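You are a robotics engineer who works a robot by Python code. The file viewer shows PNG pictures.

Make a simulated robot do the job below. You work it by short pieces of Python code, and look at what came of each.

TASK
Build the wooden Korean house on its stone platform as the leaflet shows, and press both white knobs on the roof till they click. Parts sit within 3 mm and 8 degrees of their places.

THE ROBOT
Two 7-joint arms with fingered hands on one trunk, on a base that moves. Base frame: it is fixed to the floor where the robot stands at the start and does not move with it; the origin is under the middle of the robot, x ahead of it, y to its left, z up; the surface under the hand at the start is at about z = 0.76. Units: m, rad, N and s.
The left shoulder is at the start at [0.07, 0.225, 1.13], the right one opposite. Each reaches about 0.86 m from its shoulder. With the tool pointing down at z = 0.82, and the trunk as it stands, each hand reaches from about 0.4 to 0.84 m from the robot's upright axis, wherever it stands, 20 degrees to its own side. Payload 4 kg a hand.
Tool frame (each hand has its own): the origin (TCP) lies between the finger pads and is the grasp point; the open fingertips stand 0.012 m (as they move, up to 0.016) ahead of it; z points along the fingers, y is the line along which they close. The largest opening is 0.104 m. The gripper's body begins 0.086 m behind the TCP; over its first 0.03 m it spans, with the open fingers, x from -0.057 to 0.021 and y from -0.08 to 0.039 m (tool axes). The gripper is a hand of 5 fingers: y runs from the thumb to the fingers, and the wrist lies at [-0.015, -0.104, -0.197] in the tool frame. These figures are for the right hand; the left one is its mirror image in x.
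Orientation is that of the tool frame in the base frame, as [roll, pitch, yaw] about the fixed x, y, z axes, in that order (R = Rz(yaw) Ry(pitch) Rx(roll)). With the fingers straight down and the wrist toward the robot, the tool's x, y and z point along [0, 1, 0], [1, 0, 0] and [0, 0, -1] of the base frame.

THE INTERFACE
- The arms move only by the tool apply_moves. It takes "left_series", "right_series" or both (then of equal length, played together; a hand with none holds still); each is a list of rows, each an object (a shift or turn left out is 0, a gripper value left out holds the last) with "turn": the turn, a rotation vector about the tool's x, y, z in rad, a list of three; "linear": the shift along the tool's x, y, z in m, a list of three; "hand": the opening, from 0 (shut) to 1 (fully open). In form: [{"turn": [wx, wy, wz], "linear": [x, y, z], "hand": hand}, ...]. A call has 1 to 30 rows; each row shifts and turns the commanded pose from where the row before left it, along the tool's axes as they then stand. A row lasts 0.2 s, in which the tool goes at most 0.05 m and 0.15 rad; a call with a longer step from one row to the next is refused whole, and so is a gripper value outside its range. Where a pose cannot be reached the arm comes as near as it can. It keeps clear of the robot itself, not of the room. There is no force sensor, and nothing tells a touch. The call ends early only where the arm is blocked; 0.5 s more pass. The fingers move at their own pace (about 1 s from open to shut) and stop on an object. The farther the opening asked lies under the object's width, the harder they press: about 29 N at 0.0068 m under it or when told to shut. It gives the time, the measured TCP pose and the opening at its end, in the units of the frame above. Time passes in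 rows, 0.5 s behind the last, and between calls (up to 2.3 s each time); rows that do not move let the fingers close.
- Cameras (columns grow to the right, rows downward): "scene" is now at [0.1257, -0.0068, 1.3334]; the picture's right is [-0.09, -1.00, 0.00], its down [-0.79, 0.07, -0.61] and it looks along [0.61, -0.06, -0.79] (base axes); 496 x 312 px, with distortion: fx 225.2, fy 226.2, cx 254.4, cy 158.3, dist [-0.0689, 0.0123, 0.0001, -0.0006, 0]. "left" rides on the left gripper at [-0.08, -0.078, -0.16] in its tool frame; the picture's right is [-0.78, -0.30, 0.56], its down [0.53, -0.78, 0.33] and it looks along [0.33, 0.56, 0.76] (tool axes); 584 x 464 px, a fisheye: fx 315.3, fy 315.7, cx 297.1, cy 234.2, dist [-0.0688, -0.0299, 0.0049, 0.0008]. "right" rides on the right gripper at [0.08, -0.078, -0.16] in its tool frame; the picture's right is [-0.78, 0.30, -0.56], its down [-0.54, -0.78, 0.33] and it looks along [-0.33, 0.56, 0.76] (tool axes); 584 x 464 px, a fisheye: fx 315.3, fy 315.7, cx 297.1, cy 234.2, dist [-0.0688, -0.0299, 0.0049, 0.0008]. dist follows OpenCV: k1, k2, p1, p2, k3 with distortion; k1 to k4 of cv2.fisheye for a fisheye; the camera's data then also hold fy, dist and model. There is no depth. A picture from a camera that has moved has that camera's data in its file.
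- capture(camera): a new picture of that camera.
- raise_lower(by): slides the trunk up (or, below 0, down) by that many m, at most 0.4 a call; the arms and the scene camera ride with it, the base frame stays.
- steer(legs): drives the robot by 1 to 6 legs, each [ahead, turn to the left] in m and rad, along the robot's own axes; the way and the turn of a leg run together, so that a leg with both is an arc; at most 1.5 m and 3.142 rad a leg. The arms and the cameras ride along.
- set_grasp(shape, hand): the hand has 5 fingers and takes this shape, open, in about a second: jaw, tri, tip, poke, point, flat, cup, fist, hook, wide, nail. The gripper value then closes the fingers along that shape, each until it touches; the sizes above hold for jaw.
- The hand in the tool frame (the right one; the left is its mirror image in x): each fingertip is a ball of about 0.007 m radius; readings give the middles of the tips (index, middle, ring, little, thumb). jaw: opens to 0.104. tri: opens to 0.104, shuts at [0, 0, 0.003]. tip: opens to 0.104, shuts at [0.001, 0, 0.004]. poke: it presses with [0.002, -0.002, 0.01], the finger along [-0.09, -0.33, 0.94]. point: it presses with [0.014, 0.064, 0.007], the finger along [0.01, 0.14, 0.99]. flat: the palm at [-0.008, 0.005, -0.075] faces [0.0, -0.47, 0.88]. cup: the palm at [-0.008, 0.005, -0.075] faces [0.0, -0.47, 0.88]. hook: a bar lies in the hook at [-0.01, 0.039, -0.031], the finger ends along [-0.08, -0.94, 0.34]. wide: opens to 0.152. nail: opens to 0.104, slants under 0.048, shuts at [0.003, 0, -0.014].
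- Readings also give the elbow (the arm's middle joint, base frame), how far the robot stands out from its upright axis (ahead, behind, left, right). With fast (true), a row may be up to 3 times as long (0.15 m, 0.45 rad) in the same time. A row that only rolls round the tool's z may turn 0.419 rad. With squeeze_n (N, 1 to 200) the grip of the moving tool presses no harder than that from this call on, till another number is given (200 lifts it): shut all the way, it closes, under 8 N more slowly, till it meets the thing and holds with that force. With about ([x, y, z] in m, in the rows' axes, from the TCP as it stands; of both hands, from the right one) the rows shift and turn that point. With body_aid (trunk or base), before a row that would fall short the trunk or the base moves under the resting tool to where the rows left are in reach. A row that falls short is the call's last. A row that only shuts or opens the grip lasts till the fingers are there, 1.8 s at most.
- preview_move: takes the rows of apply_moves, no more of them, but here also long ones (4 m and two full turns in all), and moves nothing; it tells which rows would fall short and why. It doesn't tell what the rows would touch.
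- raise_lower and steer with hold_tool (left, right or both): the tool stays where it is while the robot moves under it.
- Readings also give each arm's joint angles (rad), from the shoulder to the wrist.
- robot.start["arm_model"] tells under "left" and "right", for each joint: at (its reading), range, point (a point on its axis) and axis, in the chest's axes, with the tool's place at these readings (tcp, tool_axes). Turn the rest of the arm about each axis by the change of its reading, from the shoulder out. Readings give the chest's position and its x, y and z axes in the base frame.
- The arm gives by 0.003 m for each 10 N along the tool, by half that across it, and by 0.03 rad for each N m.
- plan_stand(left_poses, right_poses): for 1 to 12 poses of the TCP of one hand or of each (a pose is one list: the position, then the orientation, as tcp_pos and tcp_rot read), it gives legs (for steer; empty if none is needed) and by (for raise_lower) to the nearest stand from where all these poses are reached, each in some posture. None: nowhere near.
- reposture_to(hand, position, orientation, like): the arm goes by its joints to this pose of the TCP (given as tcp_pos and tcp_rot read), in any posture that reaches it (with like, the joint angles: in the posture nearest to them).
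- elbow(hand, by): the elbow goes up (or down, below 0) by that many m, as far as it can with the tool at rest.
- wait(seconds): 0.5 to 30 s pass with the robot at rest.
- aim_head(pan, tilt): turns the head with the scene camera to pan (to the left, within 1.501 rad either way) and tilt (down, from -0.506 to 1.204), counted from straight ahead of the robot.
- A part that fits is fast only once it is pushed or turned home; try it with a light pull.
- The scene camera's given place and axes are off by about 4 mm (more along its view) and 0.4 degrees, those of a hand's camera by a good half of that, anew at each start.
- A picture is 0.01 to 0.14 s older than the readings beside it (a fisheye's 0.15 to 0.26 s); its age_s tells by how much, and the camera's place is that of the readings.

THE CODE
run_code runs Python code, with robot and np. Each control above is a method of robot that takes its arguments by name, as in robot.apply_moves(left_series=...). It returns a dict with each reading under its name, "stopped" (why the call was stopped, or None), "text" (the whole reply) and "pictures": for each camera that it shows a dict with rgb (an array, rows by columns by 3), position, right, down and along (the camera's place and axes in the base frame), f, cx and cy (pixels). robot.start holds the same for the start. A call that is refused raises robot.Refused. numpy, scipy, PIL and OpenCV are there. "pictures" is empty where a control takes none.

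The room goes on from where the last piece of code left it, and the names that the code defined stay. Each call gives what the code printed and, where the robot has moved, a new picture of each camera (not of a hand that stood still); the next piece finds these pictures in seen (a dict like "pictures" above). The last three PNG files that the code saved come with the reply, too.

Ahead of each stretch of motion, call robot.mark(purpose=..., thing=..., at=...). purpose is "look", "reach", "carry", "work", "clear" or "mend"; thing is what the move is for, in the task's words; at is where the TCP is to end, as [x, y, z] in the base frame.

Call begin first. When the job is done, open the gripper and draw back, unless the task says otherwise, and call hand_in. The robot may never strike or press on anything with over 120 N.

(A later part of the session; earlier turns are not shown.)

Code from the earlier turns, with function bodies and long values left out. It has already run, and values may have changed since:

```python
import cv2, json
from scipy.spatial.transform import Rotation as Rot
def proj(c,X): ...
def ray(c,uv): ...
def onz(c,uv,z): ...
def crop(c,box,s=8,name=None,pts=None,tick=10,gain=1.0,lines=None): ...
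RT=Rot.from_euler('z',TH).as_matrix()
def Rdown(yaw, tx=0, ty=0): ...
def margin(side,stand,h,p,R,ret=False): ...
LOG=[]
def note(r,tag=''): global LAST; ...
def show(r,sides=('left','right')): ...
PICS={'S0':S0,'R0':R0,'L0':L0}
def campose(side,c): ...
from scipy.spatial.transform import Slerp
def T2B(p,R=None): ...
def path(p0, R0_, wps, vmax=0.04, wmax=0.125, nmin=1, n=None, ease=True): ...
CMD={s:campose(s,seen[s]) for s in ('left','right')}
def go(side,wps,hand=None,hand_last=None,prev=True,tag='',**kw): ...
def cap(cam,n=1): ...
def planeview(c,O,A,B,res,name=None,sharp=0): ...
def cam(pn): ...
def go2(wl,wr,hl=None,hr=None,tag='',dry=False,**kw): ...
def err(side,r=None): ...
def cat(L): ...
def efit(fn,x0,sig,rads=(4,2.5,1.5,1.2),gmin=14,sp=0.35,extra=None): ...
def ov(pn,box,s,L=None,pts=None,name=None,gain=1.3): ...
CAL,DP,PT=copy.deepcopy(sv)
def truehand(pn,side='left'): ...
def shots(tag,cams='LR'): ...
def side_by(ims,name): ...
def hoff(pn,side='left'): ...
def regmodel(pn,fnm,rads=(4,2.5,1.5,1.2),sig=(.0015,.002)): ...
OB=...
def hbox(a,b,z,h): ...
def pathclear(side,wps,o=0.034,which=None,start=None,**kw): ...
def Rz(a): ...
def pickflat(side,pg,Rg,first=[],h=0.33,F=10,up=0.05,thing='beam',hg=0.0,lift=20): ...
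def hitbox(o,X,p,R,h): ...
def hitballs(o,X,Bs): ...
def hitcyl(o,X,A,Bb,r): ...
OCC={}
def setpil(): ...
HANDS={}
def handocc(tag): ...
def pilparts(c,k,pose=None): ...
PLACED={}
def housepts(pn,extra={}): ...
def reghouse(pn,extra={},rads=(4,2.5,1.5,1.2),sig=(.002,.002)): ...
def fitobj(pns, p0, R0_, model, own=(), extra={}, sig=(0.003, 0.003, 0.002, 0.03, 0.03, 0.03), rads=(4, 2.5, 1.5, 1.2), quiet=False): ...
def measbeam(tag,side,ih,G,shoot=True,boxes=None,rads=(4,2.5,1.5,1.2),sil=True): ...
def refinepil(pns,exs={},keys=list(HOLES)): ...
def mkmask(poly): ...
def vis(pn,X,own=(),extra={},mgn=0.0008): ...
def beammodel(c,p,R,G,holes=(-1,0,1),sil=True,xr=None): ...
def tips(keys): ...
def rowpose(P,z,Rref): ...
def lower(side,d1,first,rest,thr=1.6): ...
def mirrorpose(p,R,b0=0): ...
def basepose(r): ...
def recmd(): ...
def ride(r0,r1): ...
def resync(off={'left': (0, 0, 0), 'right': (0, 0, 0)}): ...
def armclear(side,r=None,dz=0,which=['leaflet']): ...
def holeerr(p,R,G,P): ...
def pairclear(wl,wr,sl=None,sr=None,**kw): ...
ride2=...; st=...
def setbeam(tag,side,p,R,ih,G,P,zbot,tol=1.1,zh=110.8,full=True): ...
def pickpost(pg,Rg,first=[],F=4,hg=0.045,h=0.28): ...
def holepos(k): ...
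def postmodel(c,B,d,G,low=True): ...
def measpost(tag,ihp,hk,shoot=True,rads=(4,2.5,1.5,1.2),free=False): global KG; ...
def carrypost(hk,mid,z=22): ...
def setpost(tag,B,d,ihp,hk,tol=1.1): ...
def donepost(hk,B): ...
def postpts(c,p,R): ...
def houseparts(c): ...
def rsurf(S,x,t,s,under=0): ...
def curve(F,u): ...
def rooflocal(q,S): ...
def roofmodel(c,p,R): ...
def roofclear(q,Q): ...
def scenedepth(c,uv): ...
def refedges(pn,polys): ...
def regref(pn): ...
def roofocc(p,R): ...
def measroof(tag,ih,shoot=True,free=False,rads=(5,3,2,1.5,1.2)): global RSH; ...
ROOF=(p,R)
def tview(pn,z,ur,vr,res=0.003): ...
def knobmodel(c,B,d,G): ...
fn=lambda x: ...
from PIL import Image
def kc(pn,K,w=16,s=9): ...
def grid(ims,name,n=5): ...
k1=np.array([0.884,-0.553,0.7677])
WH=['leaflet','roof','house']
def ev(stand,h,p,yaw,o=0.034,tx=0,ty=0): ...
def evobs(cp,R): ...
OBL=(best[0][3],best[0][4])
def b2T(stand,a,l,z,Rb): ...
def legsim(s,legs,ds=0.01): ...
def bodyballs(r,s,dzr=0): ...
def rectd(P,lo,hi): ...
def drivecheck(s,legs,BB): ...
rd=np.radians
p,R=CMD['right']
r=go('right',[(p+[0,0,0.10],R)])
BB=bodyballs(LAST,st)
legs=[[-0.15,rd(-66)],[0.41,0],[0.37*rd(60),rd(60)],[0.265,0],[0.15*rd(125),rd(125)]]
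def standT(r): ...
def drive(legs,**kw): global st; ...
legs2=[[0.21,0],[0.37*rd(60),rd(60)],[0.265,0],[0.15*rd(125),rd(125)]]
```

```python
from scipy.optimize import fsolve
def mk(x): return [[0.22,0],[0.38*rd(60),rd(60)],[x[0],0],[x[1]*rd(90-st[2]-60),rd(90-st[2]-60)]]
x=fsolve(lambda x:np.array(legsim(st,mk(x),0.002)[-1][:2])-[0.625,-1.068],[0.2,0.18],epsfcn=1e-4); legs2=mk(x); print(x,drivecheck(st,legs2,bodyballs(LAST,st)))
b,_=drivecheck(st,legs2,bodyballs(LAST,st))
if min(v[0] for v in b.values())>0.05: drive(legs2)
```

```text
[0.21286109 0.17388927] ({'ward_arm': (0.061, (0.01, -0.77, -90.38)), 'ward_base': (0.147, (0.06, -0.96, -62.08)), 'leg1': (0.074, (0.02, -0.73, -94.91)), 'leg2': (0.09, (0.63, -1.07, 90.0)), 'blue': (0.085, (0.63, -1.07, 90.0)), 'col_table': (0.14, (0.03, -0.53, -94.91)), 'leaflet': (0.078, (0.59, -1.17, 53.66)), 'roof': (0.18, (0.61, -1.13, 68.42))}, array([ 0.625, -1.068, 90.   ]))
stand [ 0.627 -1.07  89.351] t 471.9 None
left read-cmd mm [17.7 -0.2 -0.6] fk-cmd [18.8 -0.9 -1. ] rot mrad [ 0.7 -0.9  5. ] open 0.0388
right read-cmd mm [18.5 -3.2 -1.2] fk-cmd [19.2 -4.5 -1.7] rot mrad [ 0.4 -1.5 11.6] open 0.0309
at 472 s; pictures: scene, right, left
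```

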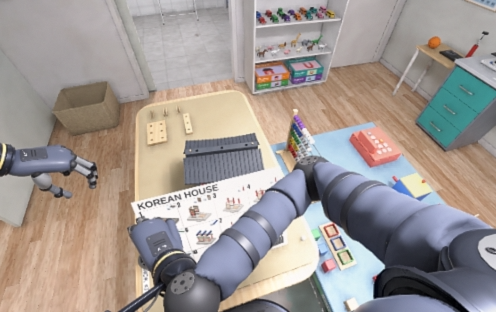

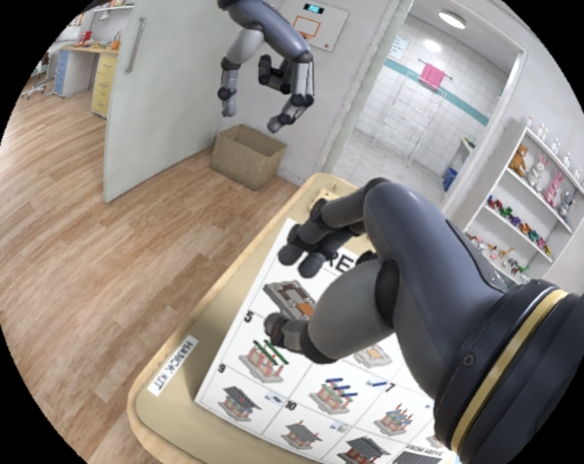

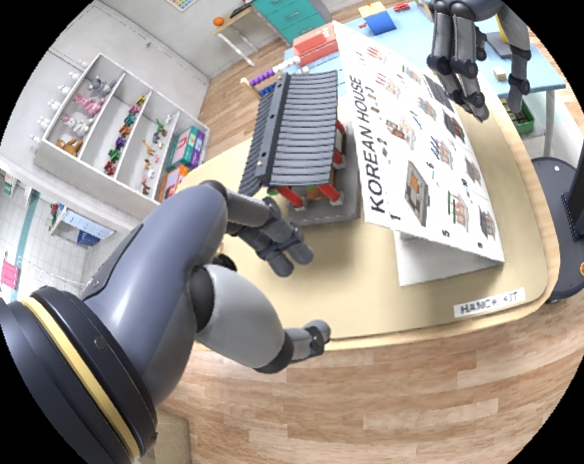

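```python
ra,rb_=LOG[-3][1],LOG[-1][1]
D=Rz(np.degrees(rb_['robot x, y, heading'][2]-ra['robot x, y, heading'][2]))
off=lambda r:np.r_[np.array(r['robot x, y, heading'][:2])-r['chest position'][:2],1.36-r['chest position'][2]]
dl=off(rb_)-D@off(ra); print(RT.T@dl)
for s in ('left','right'): CMD[s]=(CMD[s][0]+dl,CMD[s][1]); err(s)
for k,s in zip('LRS',('left','right','scene')): PICS[k+'112']=cap(s)
HANDS['112']=LAST
for s,k in(('left','L'),('right','R')): p,R=campose(s,PICS[k+'112']); print(s,np.round(RT.T@(p-CMD[s][0])*1e3,1),np.round(RT.T@Rot.from_matrix(R@CMD[s][1].T).as_rotvec()*1e3,1))
print(list(OCC), list(PLACED) if isinstance(PLACED,dict) else len(PLACED)); print(CAL)
```

```text
[ 0.02018288  0.00446791 -0.0016    ]
left read-cmd mm [-2.5 -4.7  1. ] fk-cmd [-1.4 -5.3  0.6] rot mrad [ 0.7 -0.9  5. ] open 0.0388
right read-cmd mm [-1.7 -7.7  0.4] fk-cmd [-1.  -9.  -0.1] rot mrad [ 0.4 -1.5 11.6] open 0.0309
left [-2.5 -5.6  0.8] [-0.8 -1.8  4.4]
right [-1.9 -7.7  0.6] [ 1.6 -0.6 12.5]
['Pnl', 'Qnl', 'Pnr', 'Qnr', 'Pml', 'Qml', 'Pmr', 'Qmr', 'Pfl', 'Qfl', 'Pfr', 'Qfr', 'w_end', 'w_b', 'w_f', 'gb', 'gf', 'bn', 'bf', 'bm', 'Kbf', 'Jbf', 'Kbm', 'Jbm', 'Kbn', 'Jbn', 'gr'] ['gb', 'gf', 'bn', 'bf', 'bm', 'gr']
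{'S': array([ 3.81395432e-05, -9.92044679e-04,  6.96869855e-03, -6.45067503e-04,
        5.58804689e-03, -9.33902528e-04,  0.00000000e+00,  0.00000000e+00,
        0.00000000e+00]), 'L': array([ 0.00058284, -0.00043913,  0.00098679,  0.00200505,  0.00147477,
        0.00279811,  0.        ,  0.        ,  0.        ]), 'R': array([ 4.61146599e-04,  1.39200951e-03, -3.41430715e-03, -1.07362368e-03,
        5.03683937e-05,  1.25989645e-03,  0.00000000e+00,  0.00000000e+00,
        0.00000000e+00])}
at 472 s; pictures: none, as the robot has not moved
```

```python
resync({'left':(0,0,0),'right':(0,0,0)})
ROCC=roofocc(*ROOF)
lb=OB['leaflet']; print(lb.min(0),lb.max(0))
# leaflet board as an occluder
A=np.array([0.63,-0.597,1.031]);B_=np.array([0.63,-0.752,0.768]); y=(A-B_)/np.linalg.norm(A-B_)
LEAF={'leaf':('box',RT@(A+B_)/2,RT@np.c_[[1,0,0],y,np.cross([1,0,0],y)],np.array([0.214,np.linalg.norm(A-B_)/2+0.002,0.003]))}
def roofpts(pn,p,R,extra={}):
    c=cam(pn); X,Tn=cat(roofmodel(c,p,R)); m=vis(pn,X,tuple(OCC),{**LEAF,**extra})&~hitbox(c['position'],X,*roofocc(p,R)['rb'][1:3],np.array([.1235,.0102,.0135]))
    return X[m],Tn[m]
def regall(pn,extra={},house=True,rads=(4,2.5,1.5,1.2),sig=(.003,.003)):
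    L=[roofpts(pn,*ROOF,extra)]+([housepts(pn,{**ROCC,**LEAF,**extra})] if house else []); regmodel(pn,lambda c:L,rads,sig); return L
L=[roofpts('L112',*ROOF),housepts('L112',{**ROCC,**LEAF})]
im0=ov('L112',(220,50,380,240),4,pts=np.vstack([l[0] for l in L]))
L=regall('L112',rads=(6,4,2.5,1.5,1.2))
side_by([im0,ov('L112',(220,50,380,240),4,pts=np.vstack([l[0] for l in L]))],'a.png')
print('offset at house',np.round(RT.T@DP['L112'][:3]*1e3,1))
```

```text
left shift [-2.5 -5.6  0.8] [-0.1 -2.   4.4]
right shift [-1.9 -7.7  0.6] [ 1.7 -0.  12.5]
[ 0.418 -0.754  0.768] [ 0.842 -0.557  1.031]
L112 reg [-1.07 -1.12  3.38 -6.6  -0.6   1.49] sd [0.63 0.6  0.6  1.06 0.94 1.12] [(322, 349, 0.28)]
offset at house [-1.4 -0.7  3.4]
at 472 s; pictures: a.png
```

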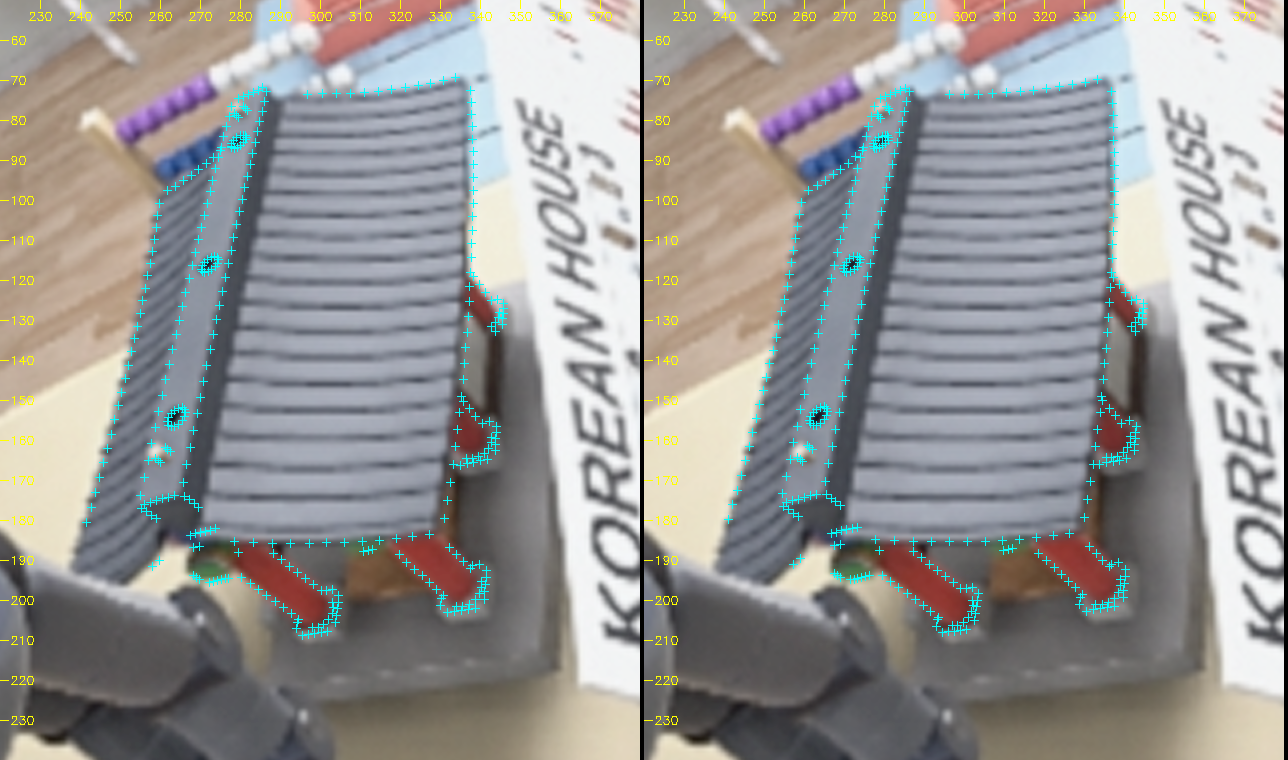

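```python
O=RT@np.array([0.418,-0.597,1.031]); Aa=RT@np.array([0.424,0,0]); Bb=RT@np.array([0,-0.155,-0.263])
im=planeview(cam('R112'),O+Bb*0.62,Aa,Bb*0.40,0.0003,sharp=1.0); Image.fromarray(im).save('a.png')
st=standT(LAST); h=1.36
for y in (125,130,135,140): print(y,ev(st,h,k1+[0,0,0.011],y,0.032),ev(st,h,k1+[0,0,0.06],y,0.032),ev(st,h,k1+[0,0,0.12],y,0.032))
for y in (130,140,150):
  for tx,ty in ((0,-10),(10,-10),(10,0),(0,-15)): print(y,tx,ty,ev(st,h,k1+[0,0,0.011],y,0.032,tx,ty))
```

```text
125 (0.88, {'leaflet': (11, (84, -85, -170)), 'house': (52, (8, 39, -33))}) (1.07, {'leaflet': (31, (84, -85, -170)), 'roof': (40, (8, 31, -82))}) (0.91, {'leaflet': (49, (4, -23, -105)), 'roof': (32, (8, 36, -49))})
130 (0.85, {'leaflet': (19, (84, -85, -170)), 'house': (50, (8, 39, -33))}) (1.04, {'leaflet': (37, (84, -85, -170)), 'roof': (39, (8, 31, -82))}) (0.94, {'leaflet': (50, (4, -23, -105)), 'roof': (30, (8, 36, -49))})
135 (0.81, {'leaflet': (18, (8, 23, 4)), 'house': (48, (8, 39, -33))}) (1.0, {'leaflet': (44, (84, -85, -170)), 'roof': (37, (8, 31, -82))}) (0.98, {'leaflet': (52, (4, -23, -105)), 'roof': (29, (8, 36, -49))})
140 (0.77, {'leaflet': (16, (8, 23, 4)), 'house': (47, (8, 39, -33))}) (0.96, {'leaflet': (50, (8, 23, 4)), 'roof': (36, (8, 31, -82))}) (1.01, {'leaflet': (54, (4, -23, -105)), 'roof': (28, (8, 36, -49))})
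130 0 -10 (0.96, {'leaflet': (11, (84, -85, -170)), 'house': (46, (8, 39, -33))})
130 10 -10 (0.94, {'leaflet': (20, (8, 23, 4)), 'house': (52, (8, 39, -33))})
130 10 0 (0.83, {'leaflet': (21, (8, 23, 4)), 'house': (56, (8, 34, -21))})
130 0 -15 (1.0, {'leaflet': (11, (84, -85, -170)), 'house': (44, (8, 39, -33))})
140 0 -10 (0.91, {'leaflet': (17, (8, 23, 4)), 'house': (44, (8, 39, -33))})
140 10 -10 (0.86, {'leaflet': (17, (8, 23, 4)), 'house': (52, (8, 39, -33))})
140 10 0 (0.73, {'leaflet': (17, (8, 23, 4)), 'house': (55, (8, 34, -21))})
140 0 -15 (0.96, {'leaflet': (16, (8, 28, -8)), 'house': (43, (8, 39, -33))})
150 0 -10 (0.84, {'leaflet': (13, (8, 28, -8)), 'house': (45, (8, 39, -33))})
150 10 -10 (0.76, {'leaflet': (14, (8, 23, 4)), 'house': (53, (8, 39, -33))})
150 10 0 (0.61, {'leaflet': (14, (8, 23, 4)), 'house': (54, (8, 39, -33))})
150 0 -15 (0.9, {'leaflet': (13, (8, 28, -8)), 'house': (45, (8, 39, -33))})
at 472 s; pictures: a.png
```

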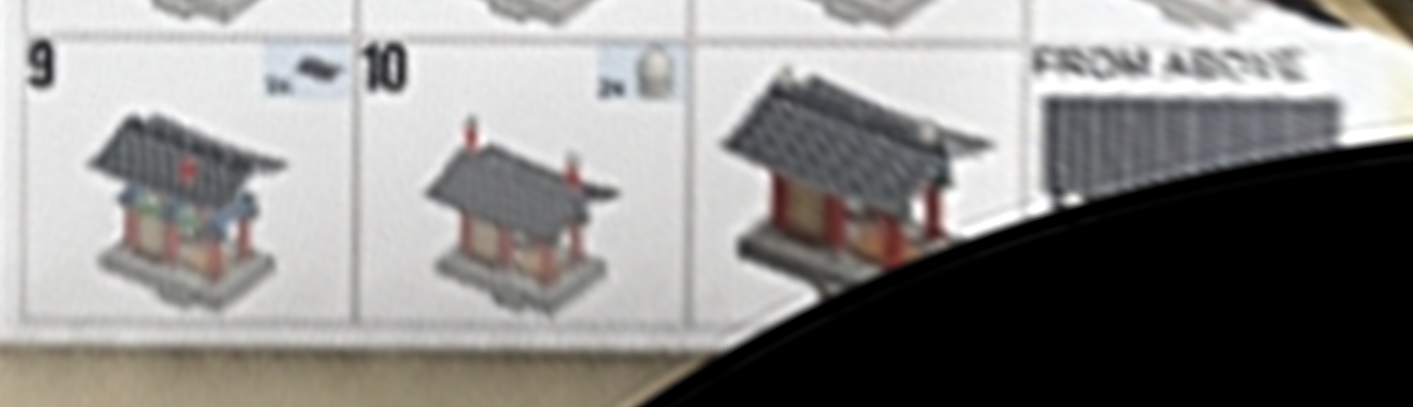

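```python
Rk1=Rdown(135); Rm=Slerp([0,1],Rot.from_matrix([CMD['right'][1],RT@Rk1]))
wr=[(T2B([0.62,-0.63,1.10]),Rm(0.3).as_matrix()),(T2B([0.82,-0.545,1.085]),Rm(0.75).as_matrix()),(T2B([0.905,-0.55,0.99]),Rm(1).as_matrix()),T2B([0.895,-0.553,0.90],Rk1),T2B(k1+[0,0,0.056],Rk1)]
wl=[T2B(*OBL)]
print(pathclear('right',wr,0.032,WH),pathclear('left',wl,0.03,WH),pairclear(wl,wr))
for p,R in path(*CMD['right'],wr)[::2]:
    m=margin('right',st,1.36,RT.T@p,RT.T@R,True); print(np.round(RT.T@p,3),m if m==-1 else (round(m[0],2),np.round(m[1],2),np.round(m[2],2)))
go2(wl,wr,dry=True)
```

```text
{'leaflet': (43, (84, -85, -170), 0.99), 'roof': (36, (8, 31, -82), 0.95)} {} [152, 154, 163, 176, 194, 215, 238, 262, 288, 316, 345, 370, 391, 403, 401, 395, 391, 388, 388]
[ 0.479 -0.727  1.092] (np.float64(0.31), array([ 1.42, -0.06, -1.98,  2.2 ,  0.22, -1.67,  2.27]), array([ 0.82, -0.68,  1.3 ]))
[ 0.542 -0.679  1.098] (np.float64(0.23), array([ 1.83,  0.05, -2.22,  2.29,  0.3 , -1.31,  2.5 ]), array([ 0.86, -0.68,  1.43]))
[ 0.609 -0.636  1.1  ] (np.float64(0.22), array([ 1.83,  0.39, -2.25,  2.3 ,  0.23, -1.04,  2.23]), array([ 0.97, -0.7 ,  1.43]))
[ 0.679 -0.597  1.099] (np.float64(0.29), array([ 1.82,  0.69, -2.22,  2.23,  0.33, -0.74,  1.82]), array([ 1.05, -0.75,  1.41]))
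[ 0.751 -0.563  1.094] (np.float64(0.42), array([ 1.75,  0.92, -2.1 ,  2.1 ,  0.73, -0.54,  1.16]), array([ 1.11, -0.79,  1.39]))
[ 0.827 -0.545  1.083] (np.float64(0.57), array([ 1.57,  1.08, -1.87,  1.95,  1.27, -0.56,  0.35]), array([ 1.14, -0.83,  1.35]))
[ 0.887 -0.548  1.033] (np.float64(0.7), array([ 1.34,  1.15, -1.7 ,  1.82,  1.48, -0.58, -0.1 ]), array([ 1.15, -0.86,  1.32]))
[ 0.903 -0.551  0.958] (np.float64(0.84), array([ 1.15,  1.09, -1.66,  1.67,  1.5 , -0.51, -0.28]), array([ 1.14, -0.85,  1.29]))
[ 0.892 -0.553  0.879] (np.float64(1.01), array([ 0.85,  0.96, -1.44,  1.5 ,  1.42, -0.46, -0.37]), array([ 1.11, -0.85,  1.23]))
[ 0.884 -0.553  0.824] (np.float64(0.99), array([ 0.78,  0.85, -1.45,  1.34,  1.49, -0.38, -0.5 ]), array([ 1.09, -0.84,  1.2 ]))
PREVIEW 19 every row is in reach
left fingertips at the last pose, as now bent (base frame): [[0.6, -0.199, 1.014], [0.589, -0.185, 1.02], [0.539, -0.22, 1.053], [0.529, -0.217, 1.061], [0.556, -0.213, 0.99]]
right fingertips at the last pose, as now bent (base frame): [[0.994, -0.201, 0.82], [1.001, -0.185, 0.82], [1.035, -0.182, 0.879], [1.041, -0.173, 0.886], [1.041, -0.212, 0.821]]
at 472 s; pictures: scene
```

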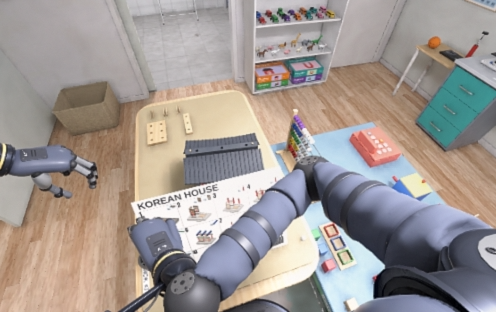

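```python
robot.mark(purpose='reach',thing='white knob',at=[float(v) for v in RT@(k1+[0,0,0.011])])
r=go2(wl,wr,hl=0.15,hr=0.31); show(r); print(r['chest axes']); shots('113','LRS'); HANDS['113']=LAST; err('left'); err('right'); print(armclear('right',which=WH),armclear('left',which=WH))
Image.fromarray(PICS['R113']['rgb']).resize((1168,928),Image.LANCZOS).save('a.png'); Image.fromarray(PICS['L113']['rgb']).resize((1168,928),Image.LANCZOS).save('b.png')
```

```text
left [0.574, -0.2045, 1.0059] T [ 0.4653 -0.3934  1.0059] [2.524, -0.333, 2.269] 0.0146 q [0.689, 0.38, -0.374, 0.942, 1.759, -1.077, -1.789] elb [ 0.293 -0.787  1.136]
right [1.018, -0.2014, 0.8234] T [ 0.882  -0.5467  0.8234] [-3.136, 0.009, -1.992] 0.0317 q [0.949, 0.834, -1.745, 1.264, 1.887, -0.255, -0.754] elb [ 1.09  -0.817  1.223]
t 476.7 [0.9634, -0.7808, 1.919] [0.9448, -0.7899, 1.3638]
[[-0.3417, 0.9398, 0.0], [-0.9397, -0.3416, -0.0175], [-0.0164, -0.0059, 0.9998]]
left read-cmd mm [-0.2  1.4 -0.5] fk-cmd [ 0.6  0.4 -0.8] rot mrad [ 2.5 -2.1  7.4] open 0.0146
right read-cmd mm [-2.1  6.2 -0.4] fk-cmd [-0.6  3.9 -0.6] rot mrad [  2.4 -10.3   4.6] open 0.0317
{'leaflet': (39, (84, -85, -170)), 'roof': (38, (8, 31, -82))} {}
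at 477 s; pictures: scene, right, left, a.png, b.png
```

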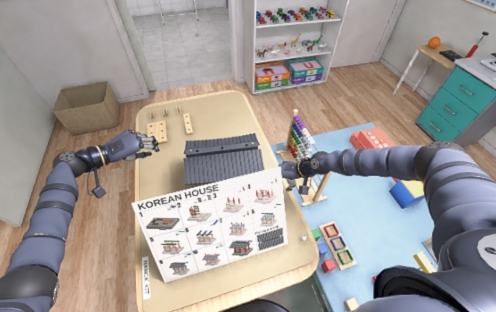

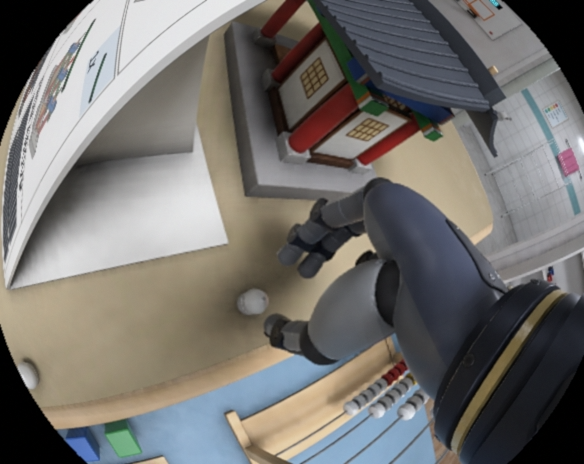

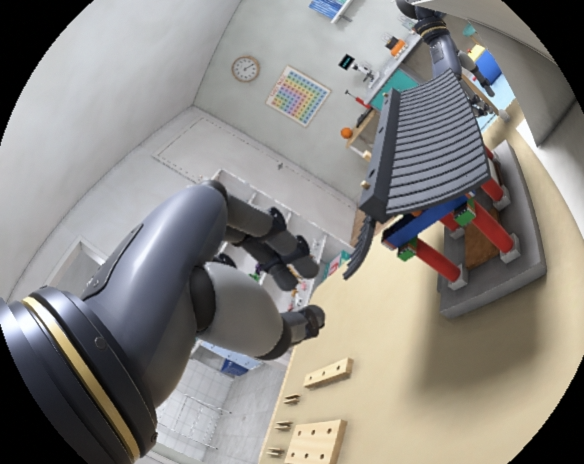

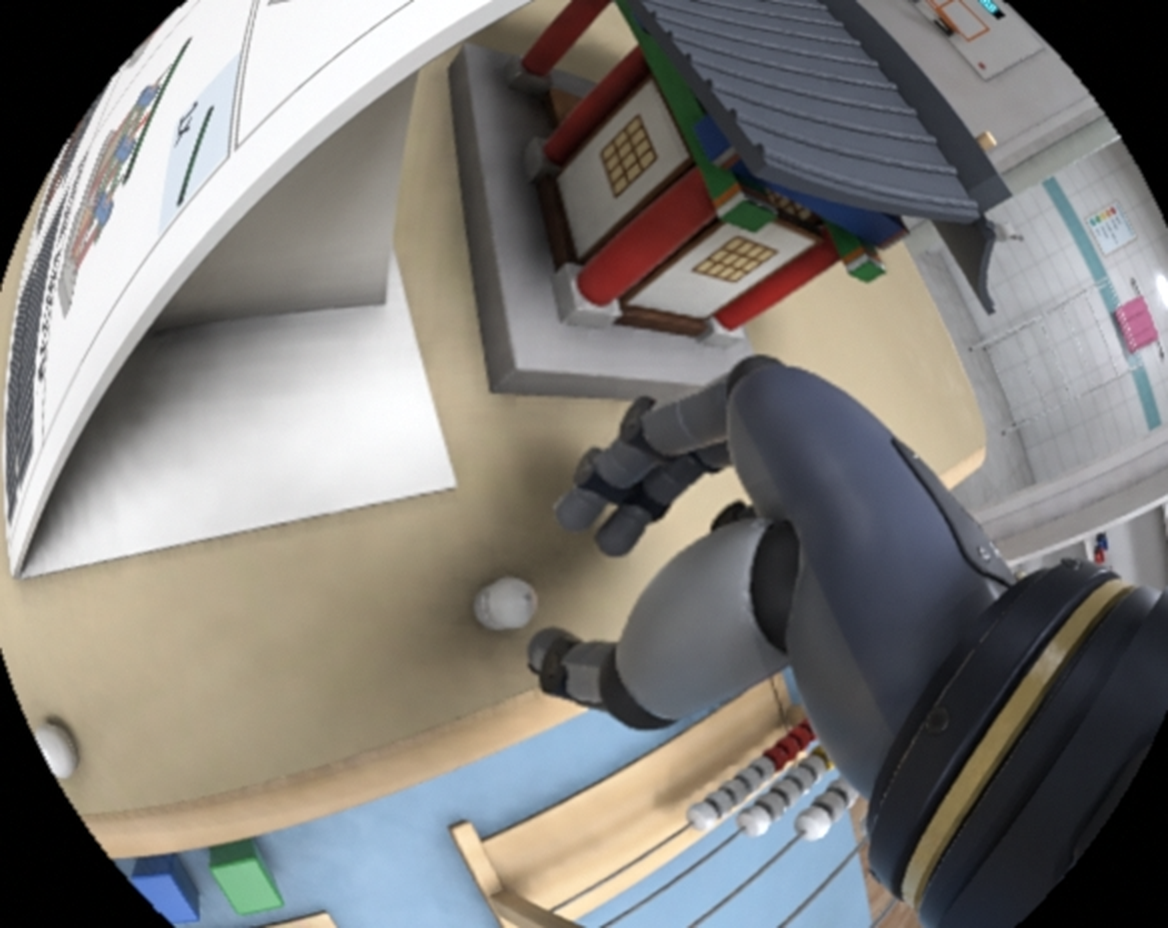

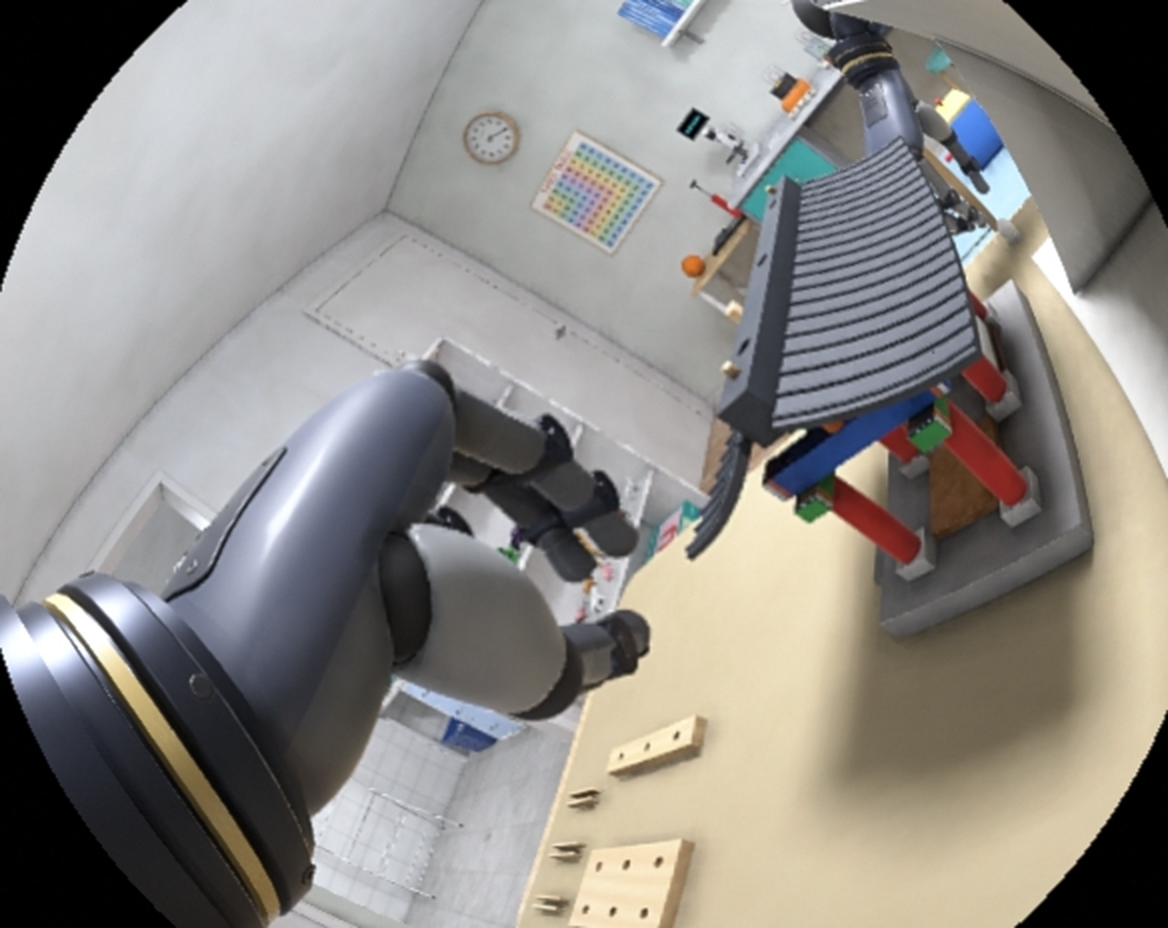

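```python
LL=regall('L113',rads=(6,4,2.5,1.5,1.2)); LR=regall('R113',rads=(6,4,2.5,1.5,1.2))
side_by([ov('L113',(335,60,560,320),3,pts=np.vstack([l[0] for l in LL])),ov('R113',(220,0,520,200),3,pts=np.vstack([l[0] for l in LR]))],'b.png')
side_by([ov('R113',(228,278,280,326),16,gain=1.0),ov('L113',(490,100,520,130),16,gain=1.0)],'a.png')
print(hoff('R113','right'),hoff('L113'))
```

```text
L113 reg [ 1.86 -3.07  1.61 -3.12  5.15  4.82] sd [0.2  0.26 0.2  0.66 0.46 0.75] [(396, 436, 0.23)]
R113 reg [ 0.14 -2.34 -0.86  1.58  3.76 -5.38] sd [0.17 0.28 0.2  0.79 0.69 1.06] [(195, 247, 0.26)]
[-2.27465907  2.99833908 -0.16494227] [-0.14843516 -1.64767607 -0.40390175]
at 477 s; pictures: b.png, a.png
```

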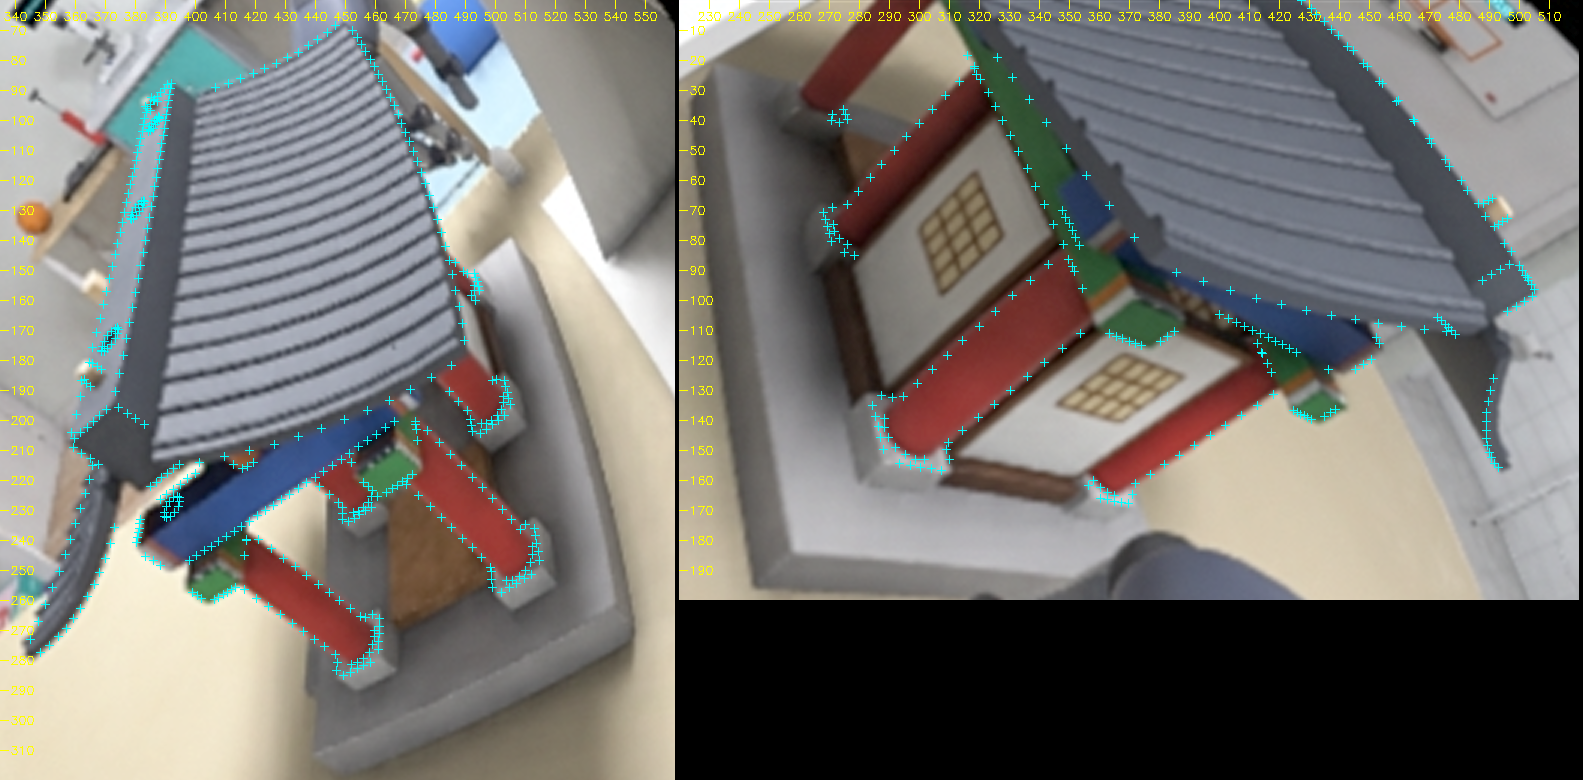

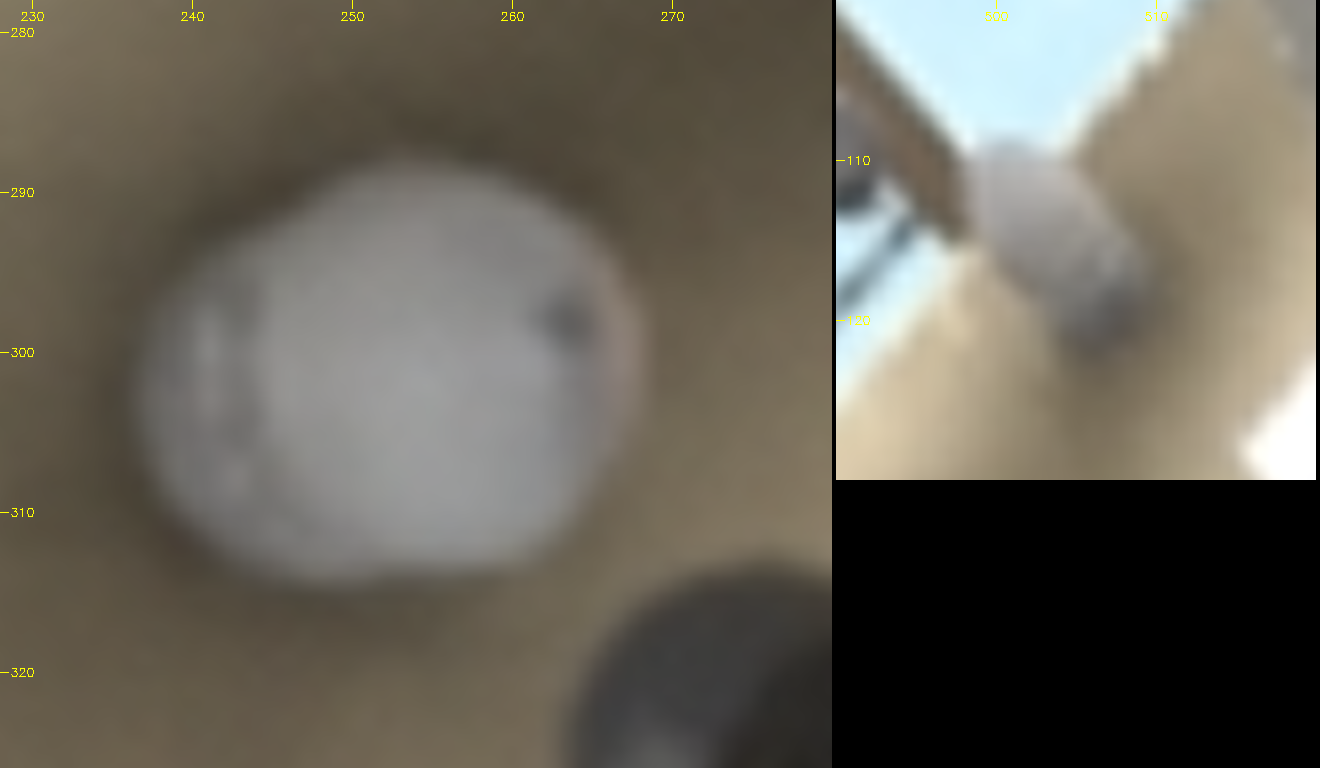

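```python
PICS['R113']=cap('right',8); PICS['L113']=cap('left',6)
def prof(G):
    z=np.array([0,G[1],G[3],G[5],G[7],G[8]]); r=np.array([G[0],G[0],G[2],G[4],G[6],0.001]); t=np.linspace(0,5,21)
    return np.interp(t,np.arange(6),z),np.interp(t,np.arange(6),r)
def kframe(d):
    x=np.cross([0,1.,0],d); x/=np.linalg.norm(x); return np.c_[x,np.cross(d,x),d]
def ksurf(B,d,G,idx,ph):
    z,r=prof(G); return B+np.c_[r[idx]*np.cos(ph),r[idx]*np.sin(ph),z[idx]]@kframe(d).T
def kcont(c,B,d,G,n=44,s=12):
    idx,ph=[a.ravel() for a in np.meshgrid(np.arange(21),np.linspace(0,2*np.pi,96,endpoint=False),indexing='ij')]
    uv=proj(c,ksurf(B,d,G,idx,ph)); o=uv.min(0)-2; P=(uv-o)*s; m=np.zeros((int(P[:,1].max())+3*s,int(P[:,0].max())+3*s),np.uint8)
    for i in range(20): cv2.fillConvexPoly(m,cv2.convexHull(np.round(P[i*96:(i+2)*96]).astype(np.int32)),1)
    C=max(cv2.findContours(m,cv2.RETR_EXTERNAL,cv2.CHAIN_APPROX_NONE)[0],key=len)[:,0].astype(float); N=len(C); k=(np.arange(n)*N/n).astype(int); w=max(2,N//50)
    T=C[(k+w)%N]-C[(k-w)%N]; T/=np.linalg.norm(T,axis=1)[:,None]; j=np.linalg.norm(C[k][:,None]-P[None],axis=2).argmin(1)
    u=uv[j]; Tn=np.array([ray(c,a+t*0.5)-ray(c,a) for a,t in zip(u,T)]); Tn/=np.linalg.norm(Tn,axis=1)[:,None]
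    return idx[j],ph[j],Tn
KP=np.array([8,3.5,7,6,9,12,6,18,23.])*1e-3; B1=RT@k1; Z=np.array([0,0,1.])
pns=['R113','L113','L76','L75','L13','L79b','R54','L44']
def kshow(pns,Bs,d,G,name='a.png',n=4):
    ims=[]
    for pn,B in zip(pns,Bs):
        c=cam(pn); i,ph,_=kcont(c,B,d,G,30); X=ksurf(B,d,G,i,ph); uv=proj(c,X); m=(uv.min(0)+uv.max(0))/2; w=int(np.ptp(uv,axis=0).max()*0.5+5); x0,y0=(m-w).astype(int)
        ims.append(crop(c,(x0,y0,x0+2*w,y0+2*w),int(190/w),pts=X,gain=1.0))
    grid(ims,name,n)
print([p in DP for p in pns],RT.T@onz(cam('R113'),(247.5,302.5),0.7677))
kshow(pns,[B1]*8,Z,KP)
```

```text
[True, True, False, False, True, True, True, True] [ 0.88246717 -0.55280476  0.7677    ]
at 477 s; pictures: a.png
```

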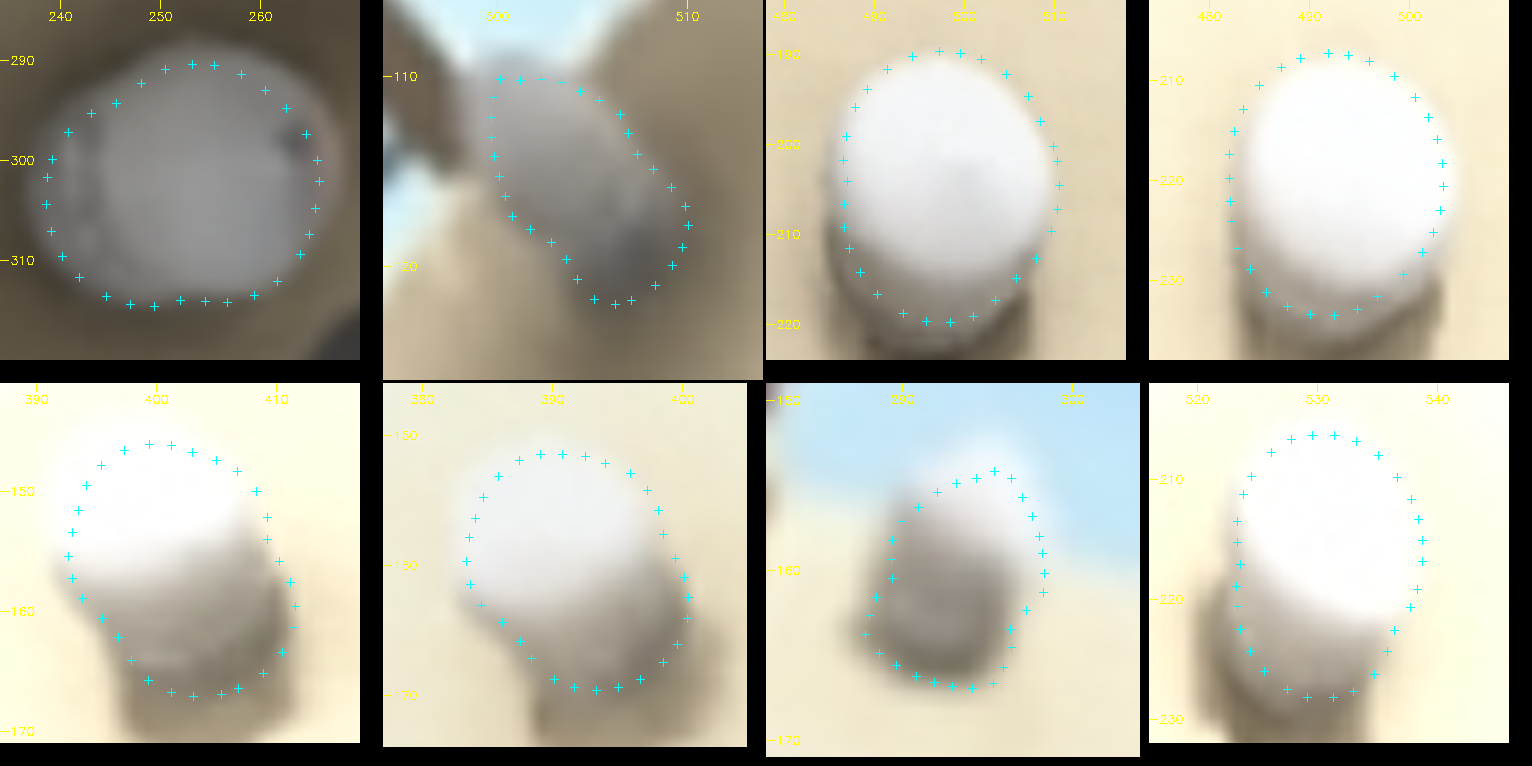

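```python
pns=['R113','L113','L76','L75','L13','L79b','R54']; cs=[cam(p) for p in pns]
for c in cs: c['mask']=None
KP=np.array([9,4,7.8,6.5,9.3,13.5,6.5,20,25.5])*1e-3; xb=np.tile(RT@np.array([0.8828,-0.5522,0.7677]),(7,1))
xb[6]=RT@np.array([0.884,-0.5525,0.7677]); xb[2]=xb[3]=RT@np.array([0.884,-0.553,0.7677])
for rads in ((2.5,1.8),(1.5,1.2),(1.2,1.2)):
    cc=[kcont(c,B,Z,KP,60 if i==0 else 30) for i,(c,B) in enumerate(zip(cs,xb))]
    def fn(x): return [(c,ksurf(xb[i]+np.r_[x[9+2*i:11+2*i],0],Z,x[:9],k[0],k[1]),k[2]) for i,(c,k) in enumerate(zip(cs,cc))]
    x,sd,info=efit(fn,np.r_[KP,np.zeros(14)],np.r_[[.001]*9,[.001]*14],rads,gmin=6); KP=x[:9]; xb[:,:2]+=x[9:].reshape(7,2); print(np.round(KP*1e3,1),np.round(sd[:9]*1e3,1),info)
print(np.round(xb@RT,4)); kshow(pns,xb,Z,KP)
print('apex z', [np.round(RT.T@onz(cam('R113'),(263,298),0.7677+h),4) for h in (0.022,0.024,0.026)])
```

```text
[ 8.6  4.3  8.4  6.7  9.4 14.1  6.9 21.3 26.7] [0.1 0.8 0.4 0.9 0.1 0.3 0.3 0.5 0.4] [(59, 60, 0.14), (29, 30, 0.21), (30, 30, 0.13), (30, 30, 0.21), (28, 30, 0.2), (28, 30, 0.13), (30, 30, 0.17)]
[ 8.6  4.   8.6  6.8  9.5 14.   6.9 21.4 27. ] [0.1 1.  0.2 1.  0.1 0.4 0.2 0.4 0.5] [(59, 60, 0.14), (29, 30, 0.19), (28, 30, 0.13), (27, 30, 0.2), (29, 30, 0.17), (26, 30, 0.12), (29, 30, 0.19)]
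[ 8.5  3.7  8.6  6.8  9.5 14.   7.1 21.2 27.3] [0.1 1.  0.2 1.  0.1 0.4 0.2 0.4 0.5] [(59, 60, 0.14), (28, 30, 0.18), (28, 30, 0.09), (27, 30, 0.2), (29, 30, 0.18), (27, 30, 0.12), (29, 30, 0.19)]
[[ 0.8831 -0.5536  0.7677]
 [ 0.8836 -0.5523  0.7677]
 [ 0.8834 -0.5508  0.7677]
 [ 0.8827 -0.5524  0.7677]
 [ 0.8845 -0.5522  0.7677]
 [ 0.8831 -0.5518  0.7677]
 [ 0.8839 -0.5519  0.7677]]
apex z [array([ 0.8829, -0.551 ,  0.7897]), array([ 0.8829, -0.5522,  0.7917]), array([ 0.8828, -0.5533,  0.7937])]
at 477 s; pictures: a.png
```

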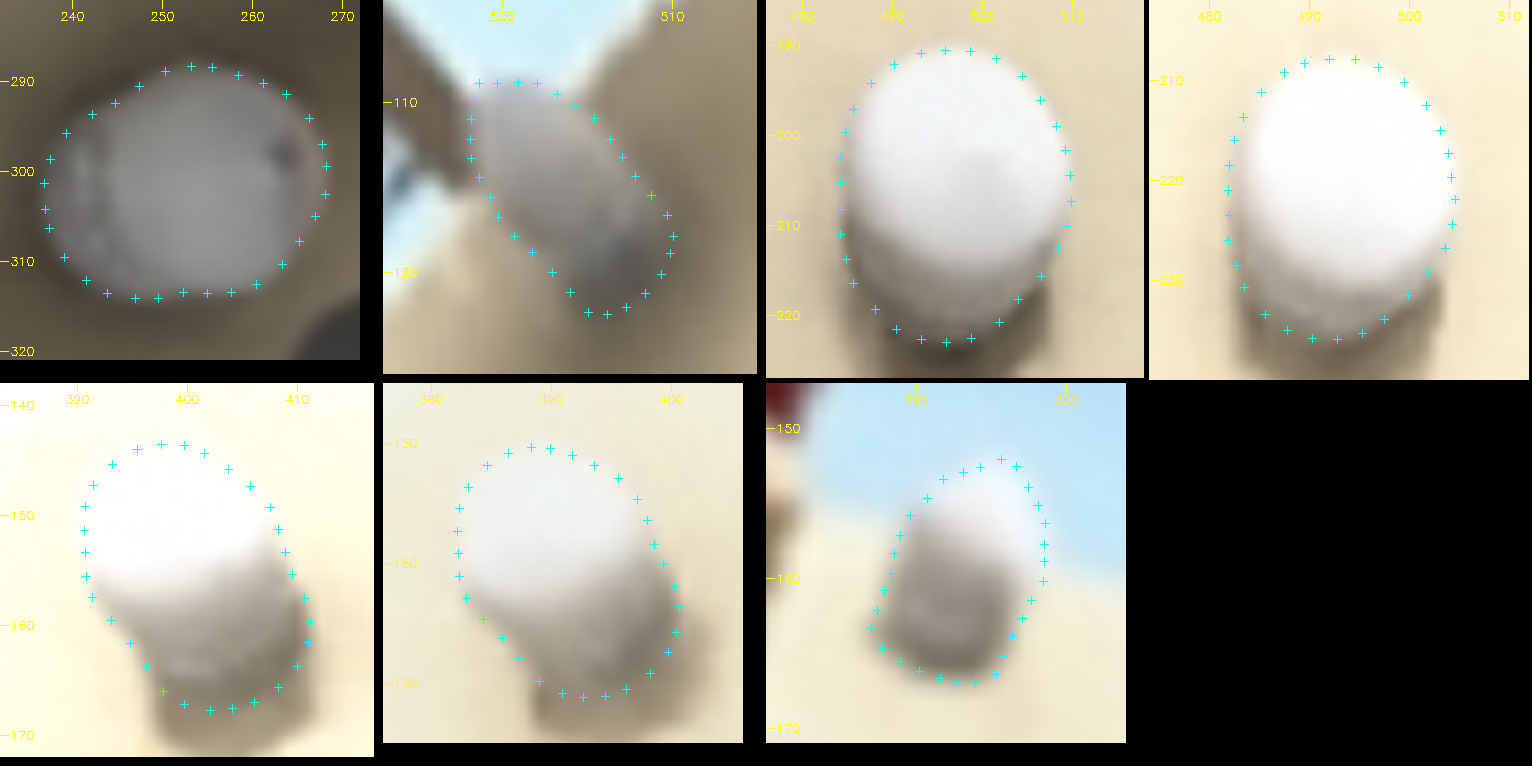

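```python
ph,Rh=truehand('R113','right'); tips=ph+np.array(LAST['right_fingertips'])[[0,1,4]]@Rh.T
def balls(c,P,r=0.007):
    out=[]
    for p in P:
        v=p-c['position']; v/=np.linalg.norm(v); a=np.cross(v,[0.3,0.5,0.8]); a/=np.linalg.norm(a); b=np.cross(v,a); t=np.linspace(0,2*np.pi,25); out.append(p+r*(np.outer(np.cos(t),a)+np.outer(np.sin(t),b)))
    return out
side_by([ov('R113',(228,230,330,350),7,L=balls(cam('R113'),tips),gain=1.6),ov('L113',(455,60,520,130),12,L=balls(cam('L113'),tips),gain=1.3)],'a.png')
B1=xb[0]*0.7+xb[1]*0.3; print('knob in tool',np.round(Rh.T@(B1-ph)*1e3,1),'tool z in T',np.round(RT.T@Rh[:,2],4), LAST['right_fingertips'])
```

```text
knob in tool [ 2.2 -3.1 55.8] tool z in T [ 0.0075  0.0043 -1.    ] [[0.0082, 0.023, 0.0041], [-0.0086, 0.0231, 0.0042], [-0.0249, -0.0066, -0.0553], [-0.0364, -0.009, -0.0621], [0.0003, -0.0244, 0.0033]]
at 477 s; pictures: a.png
```

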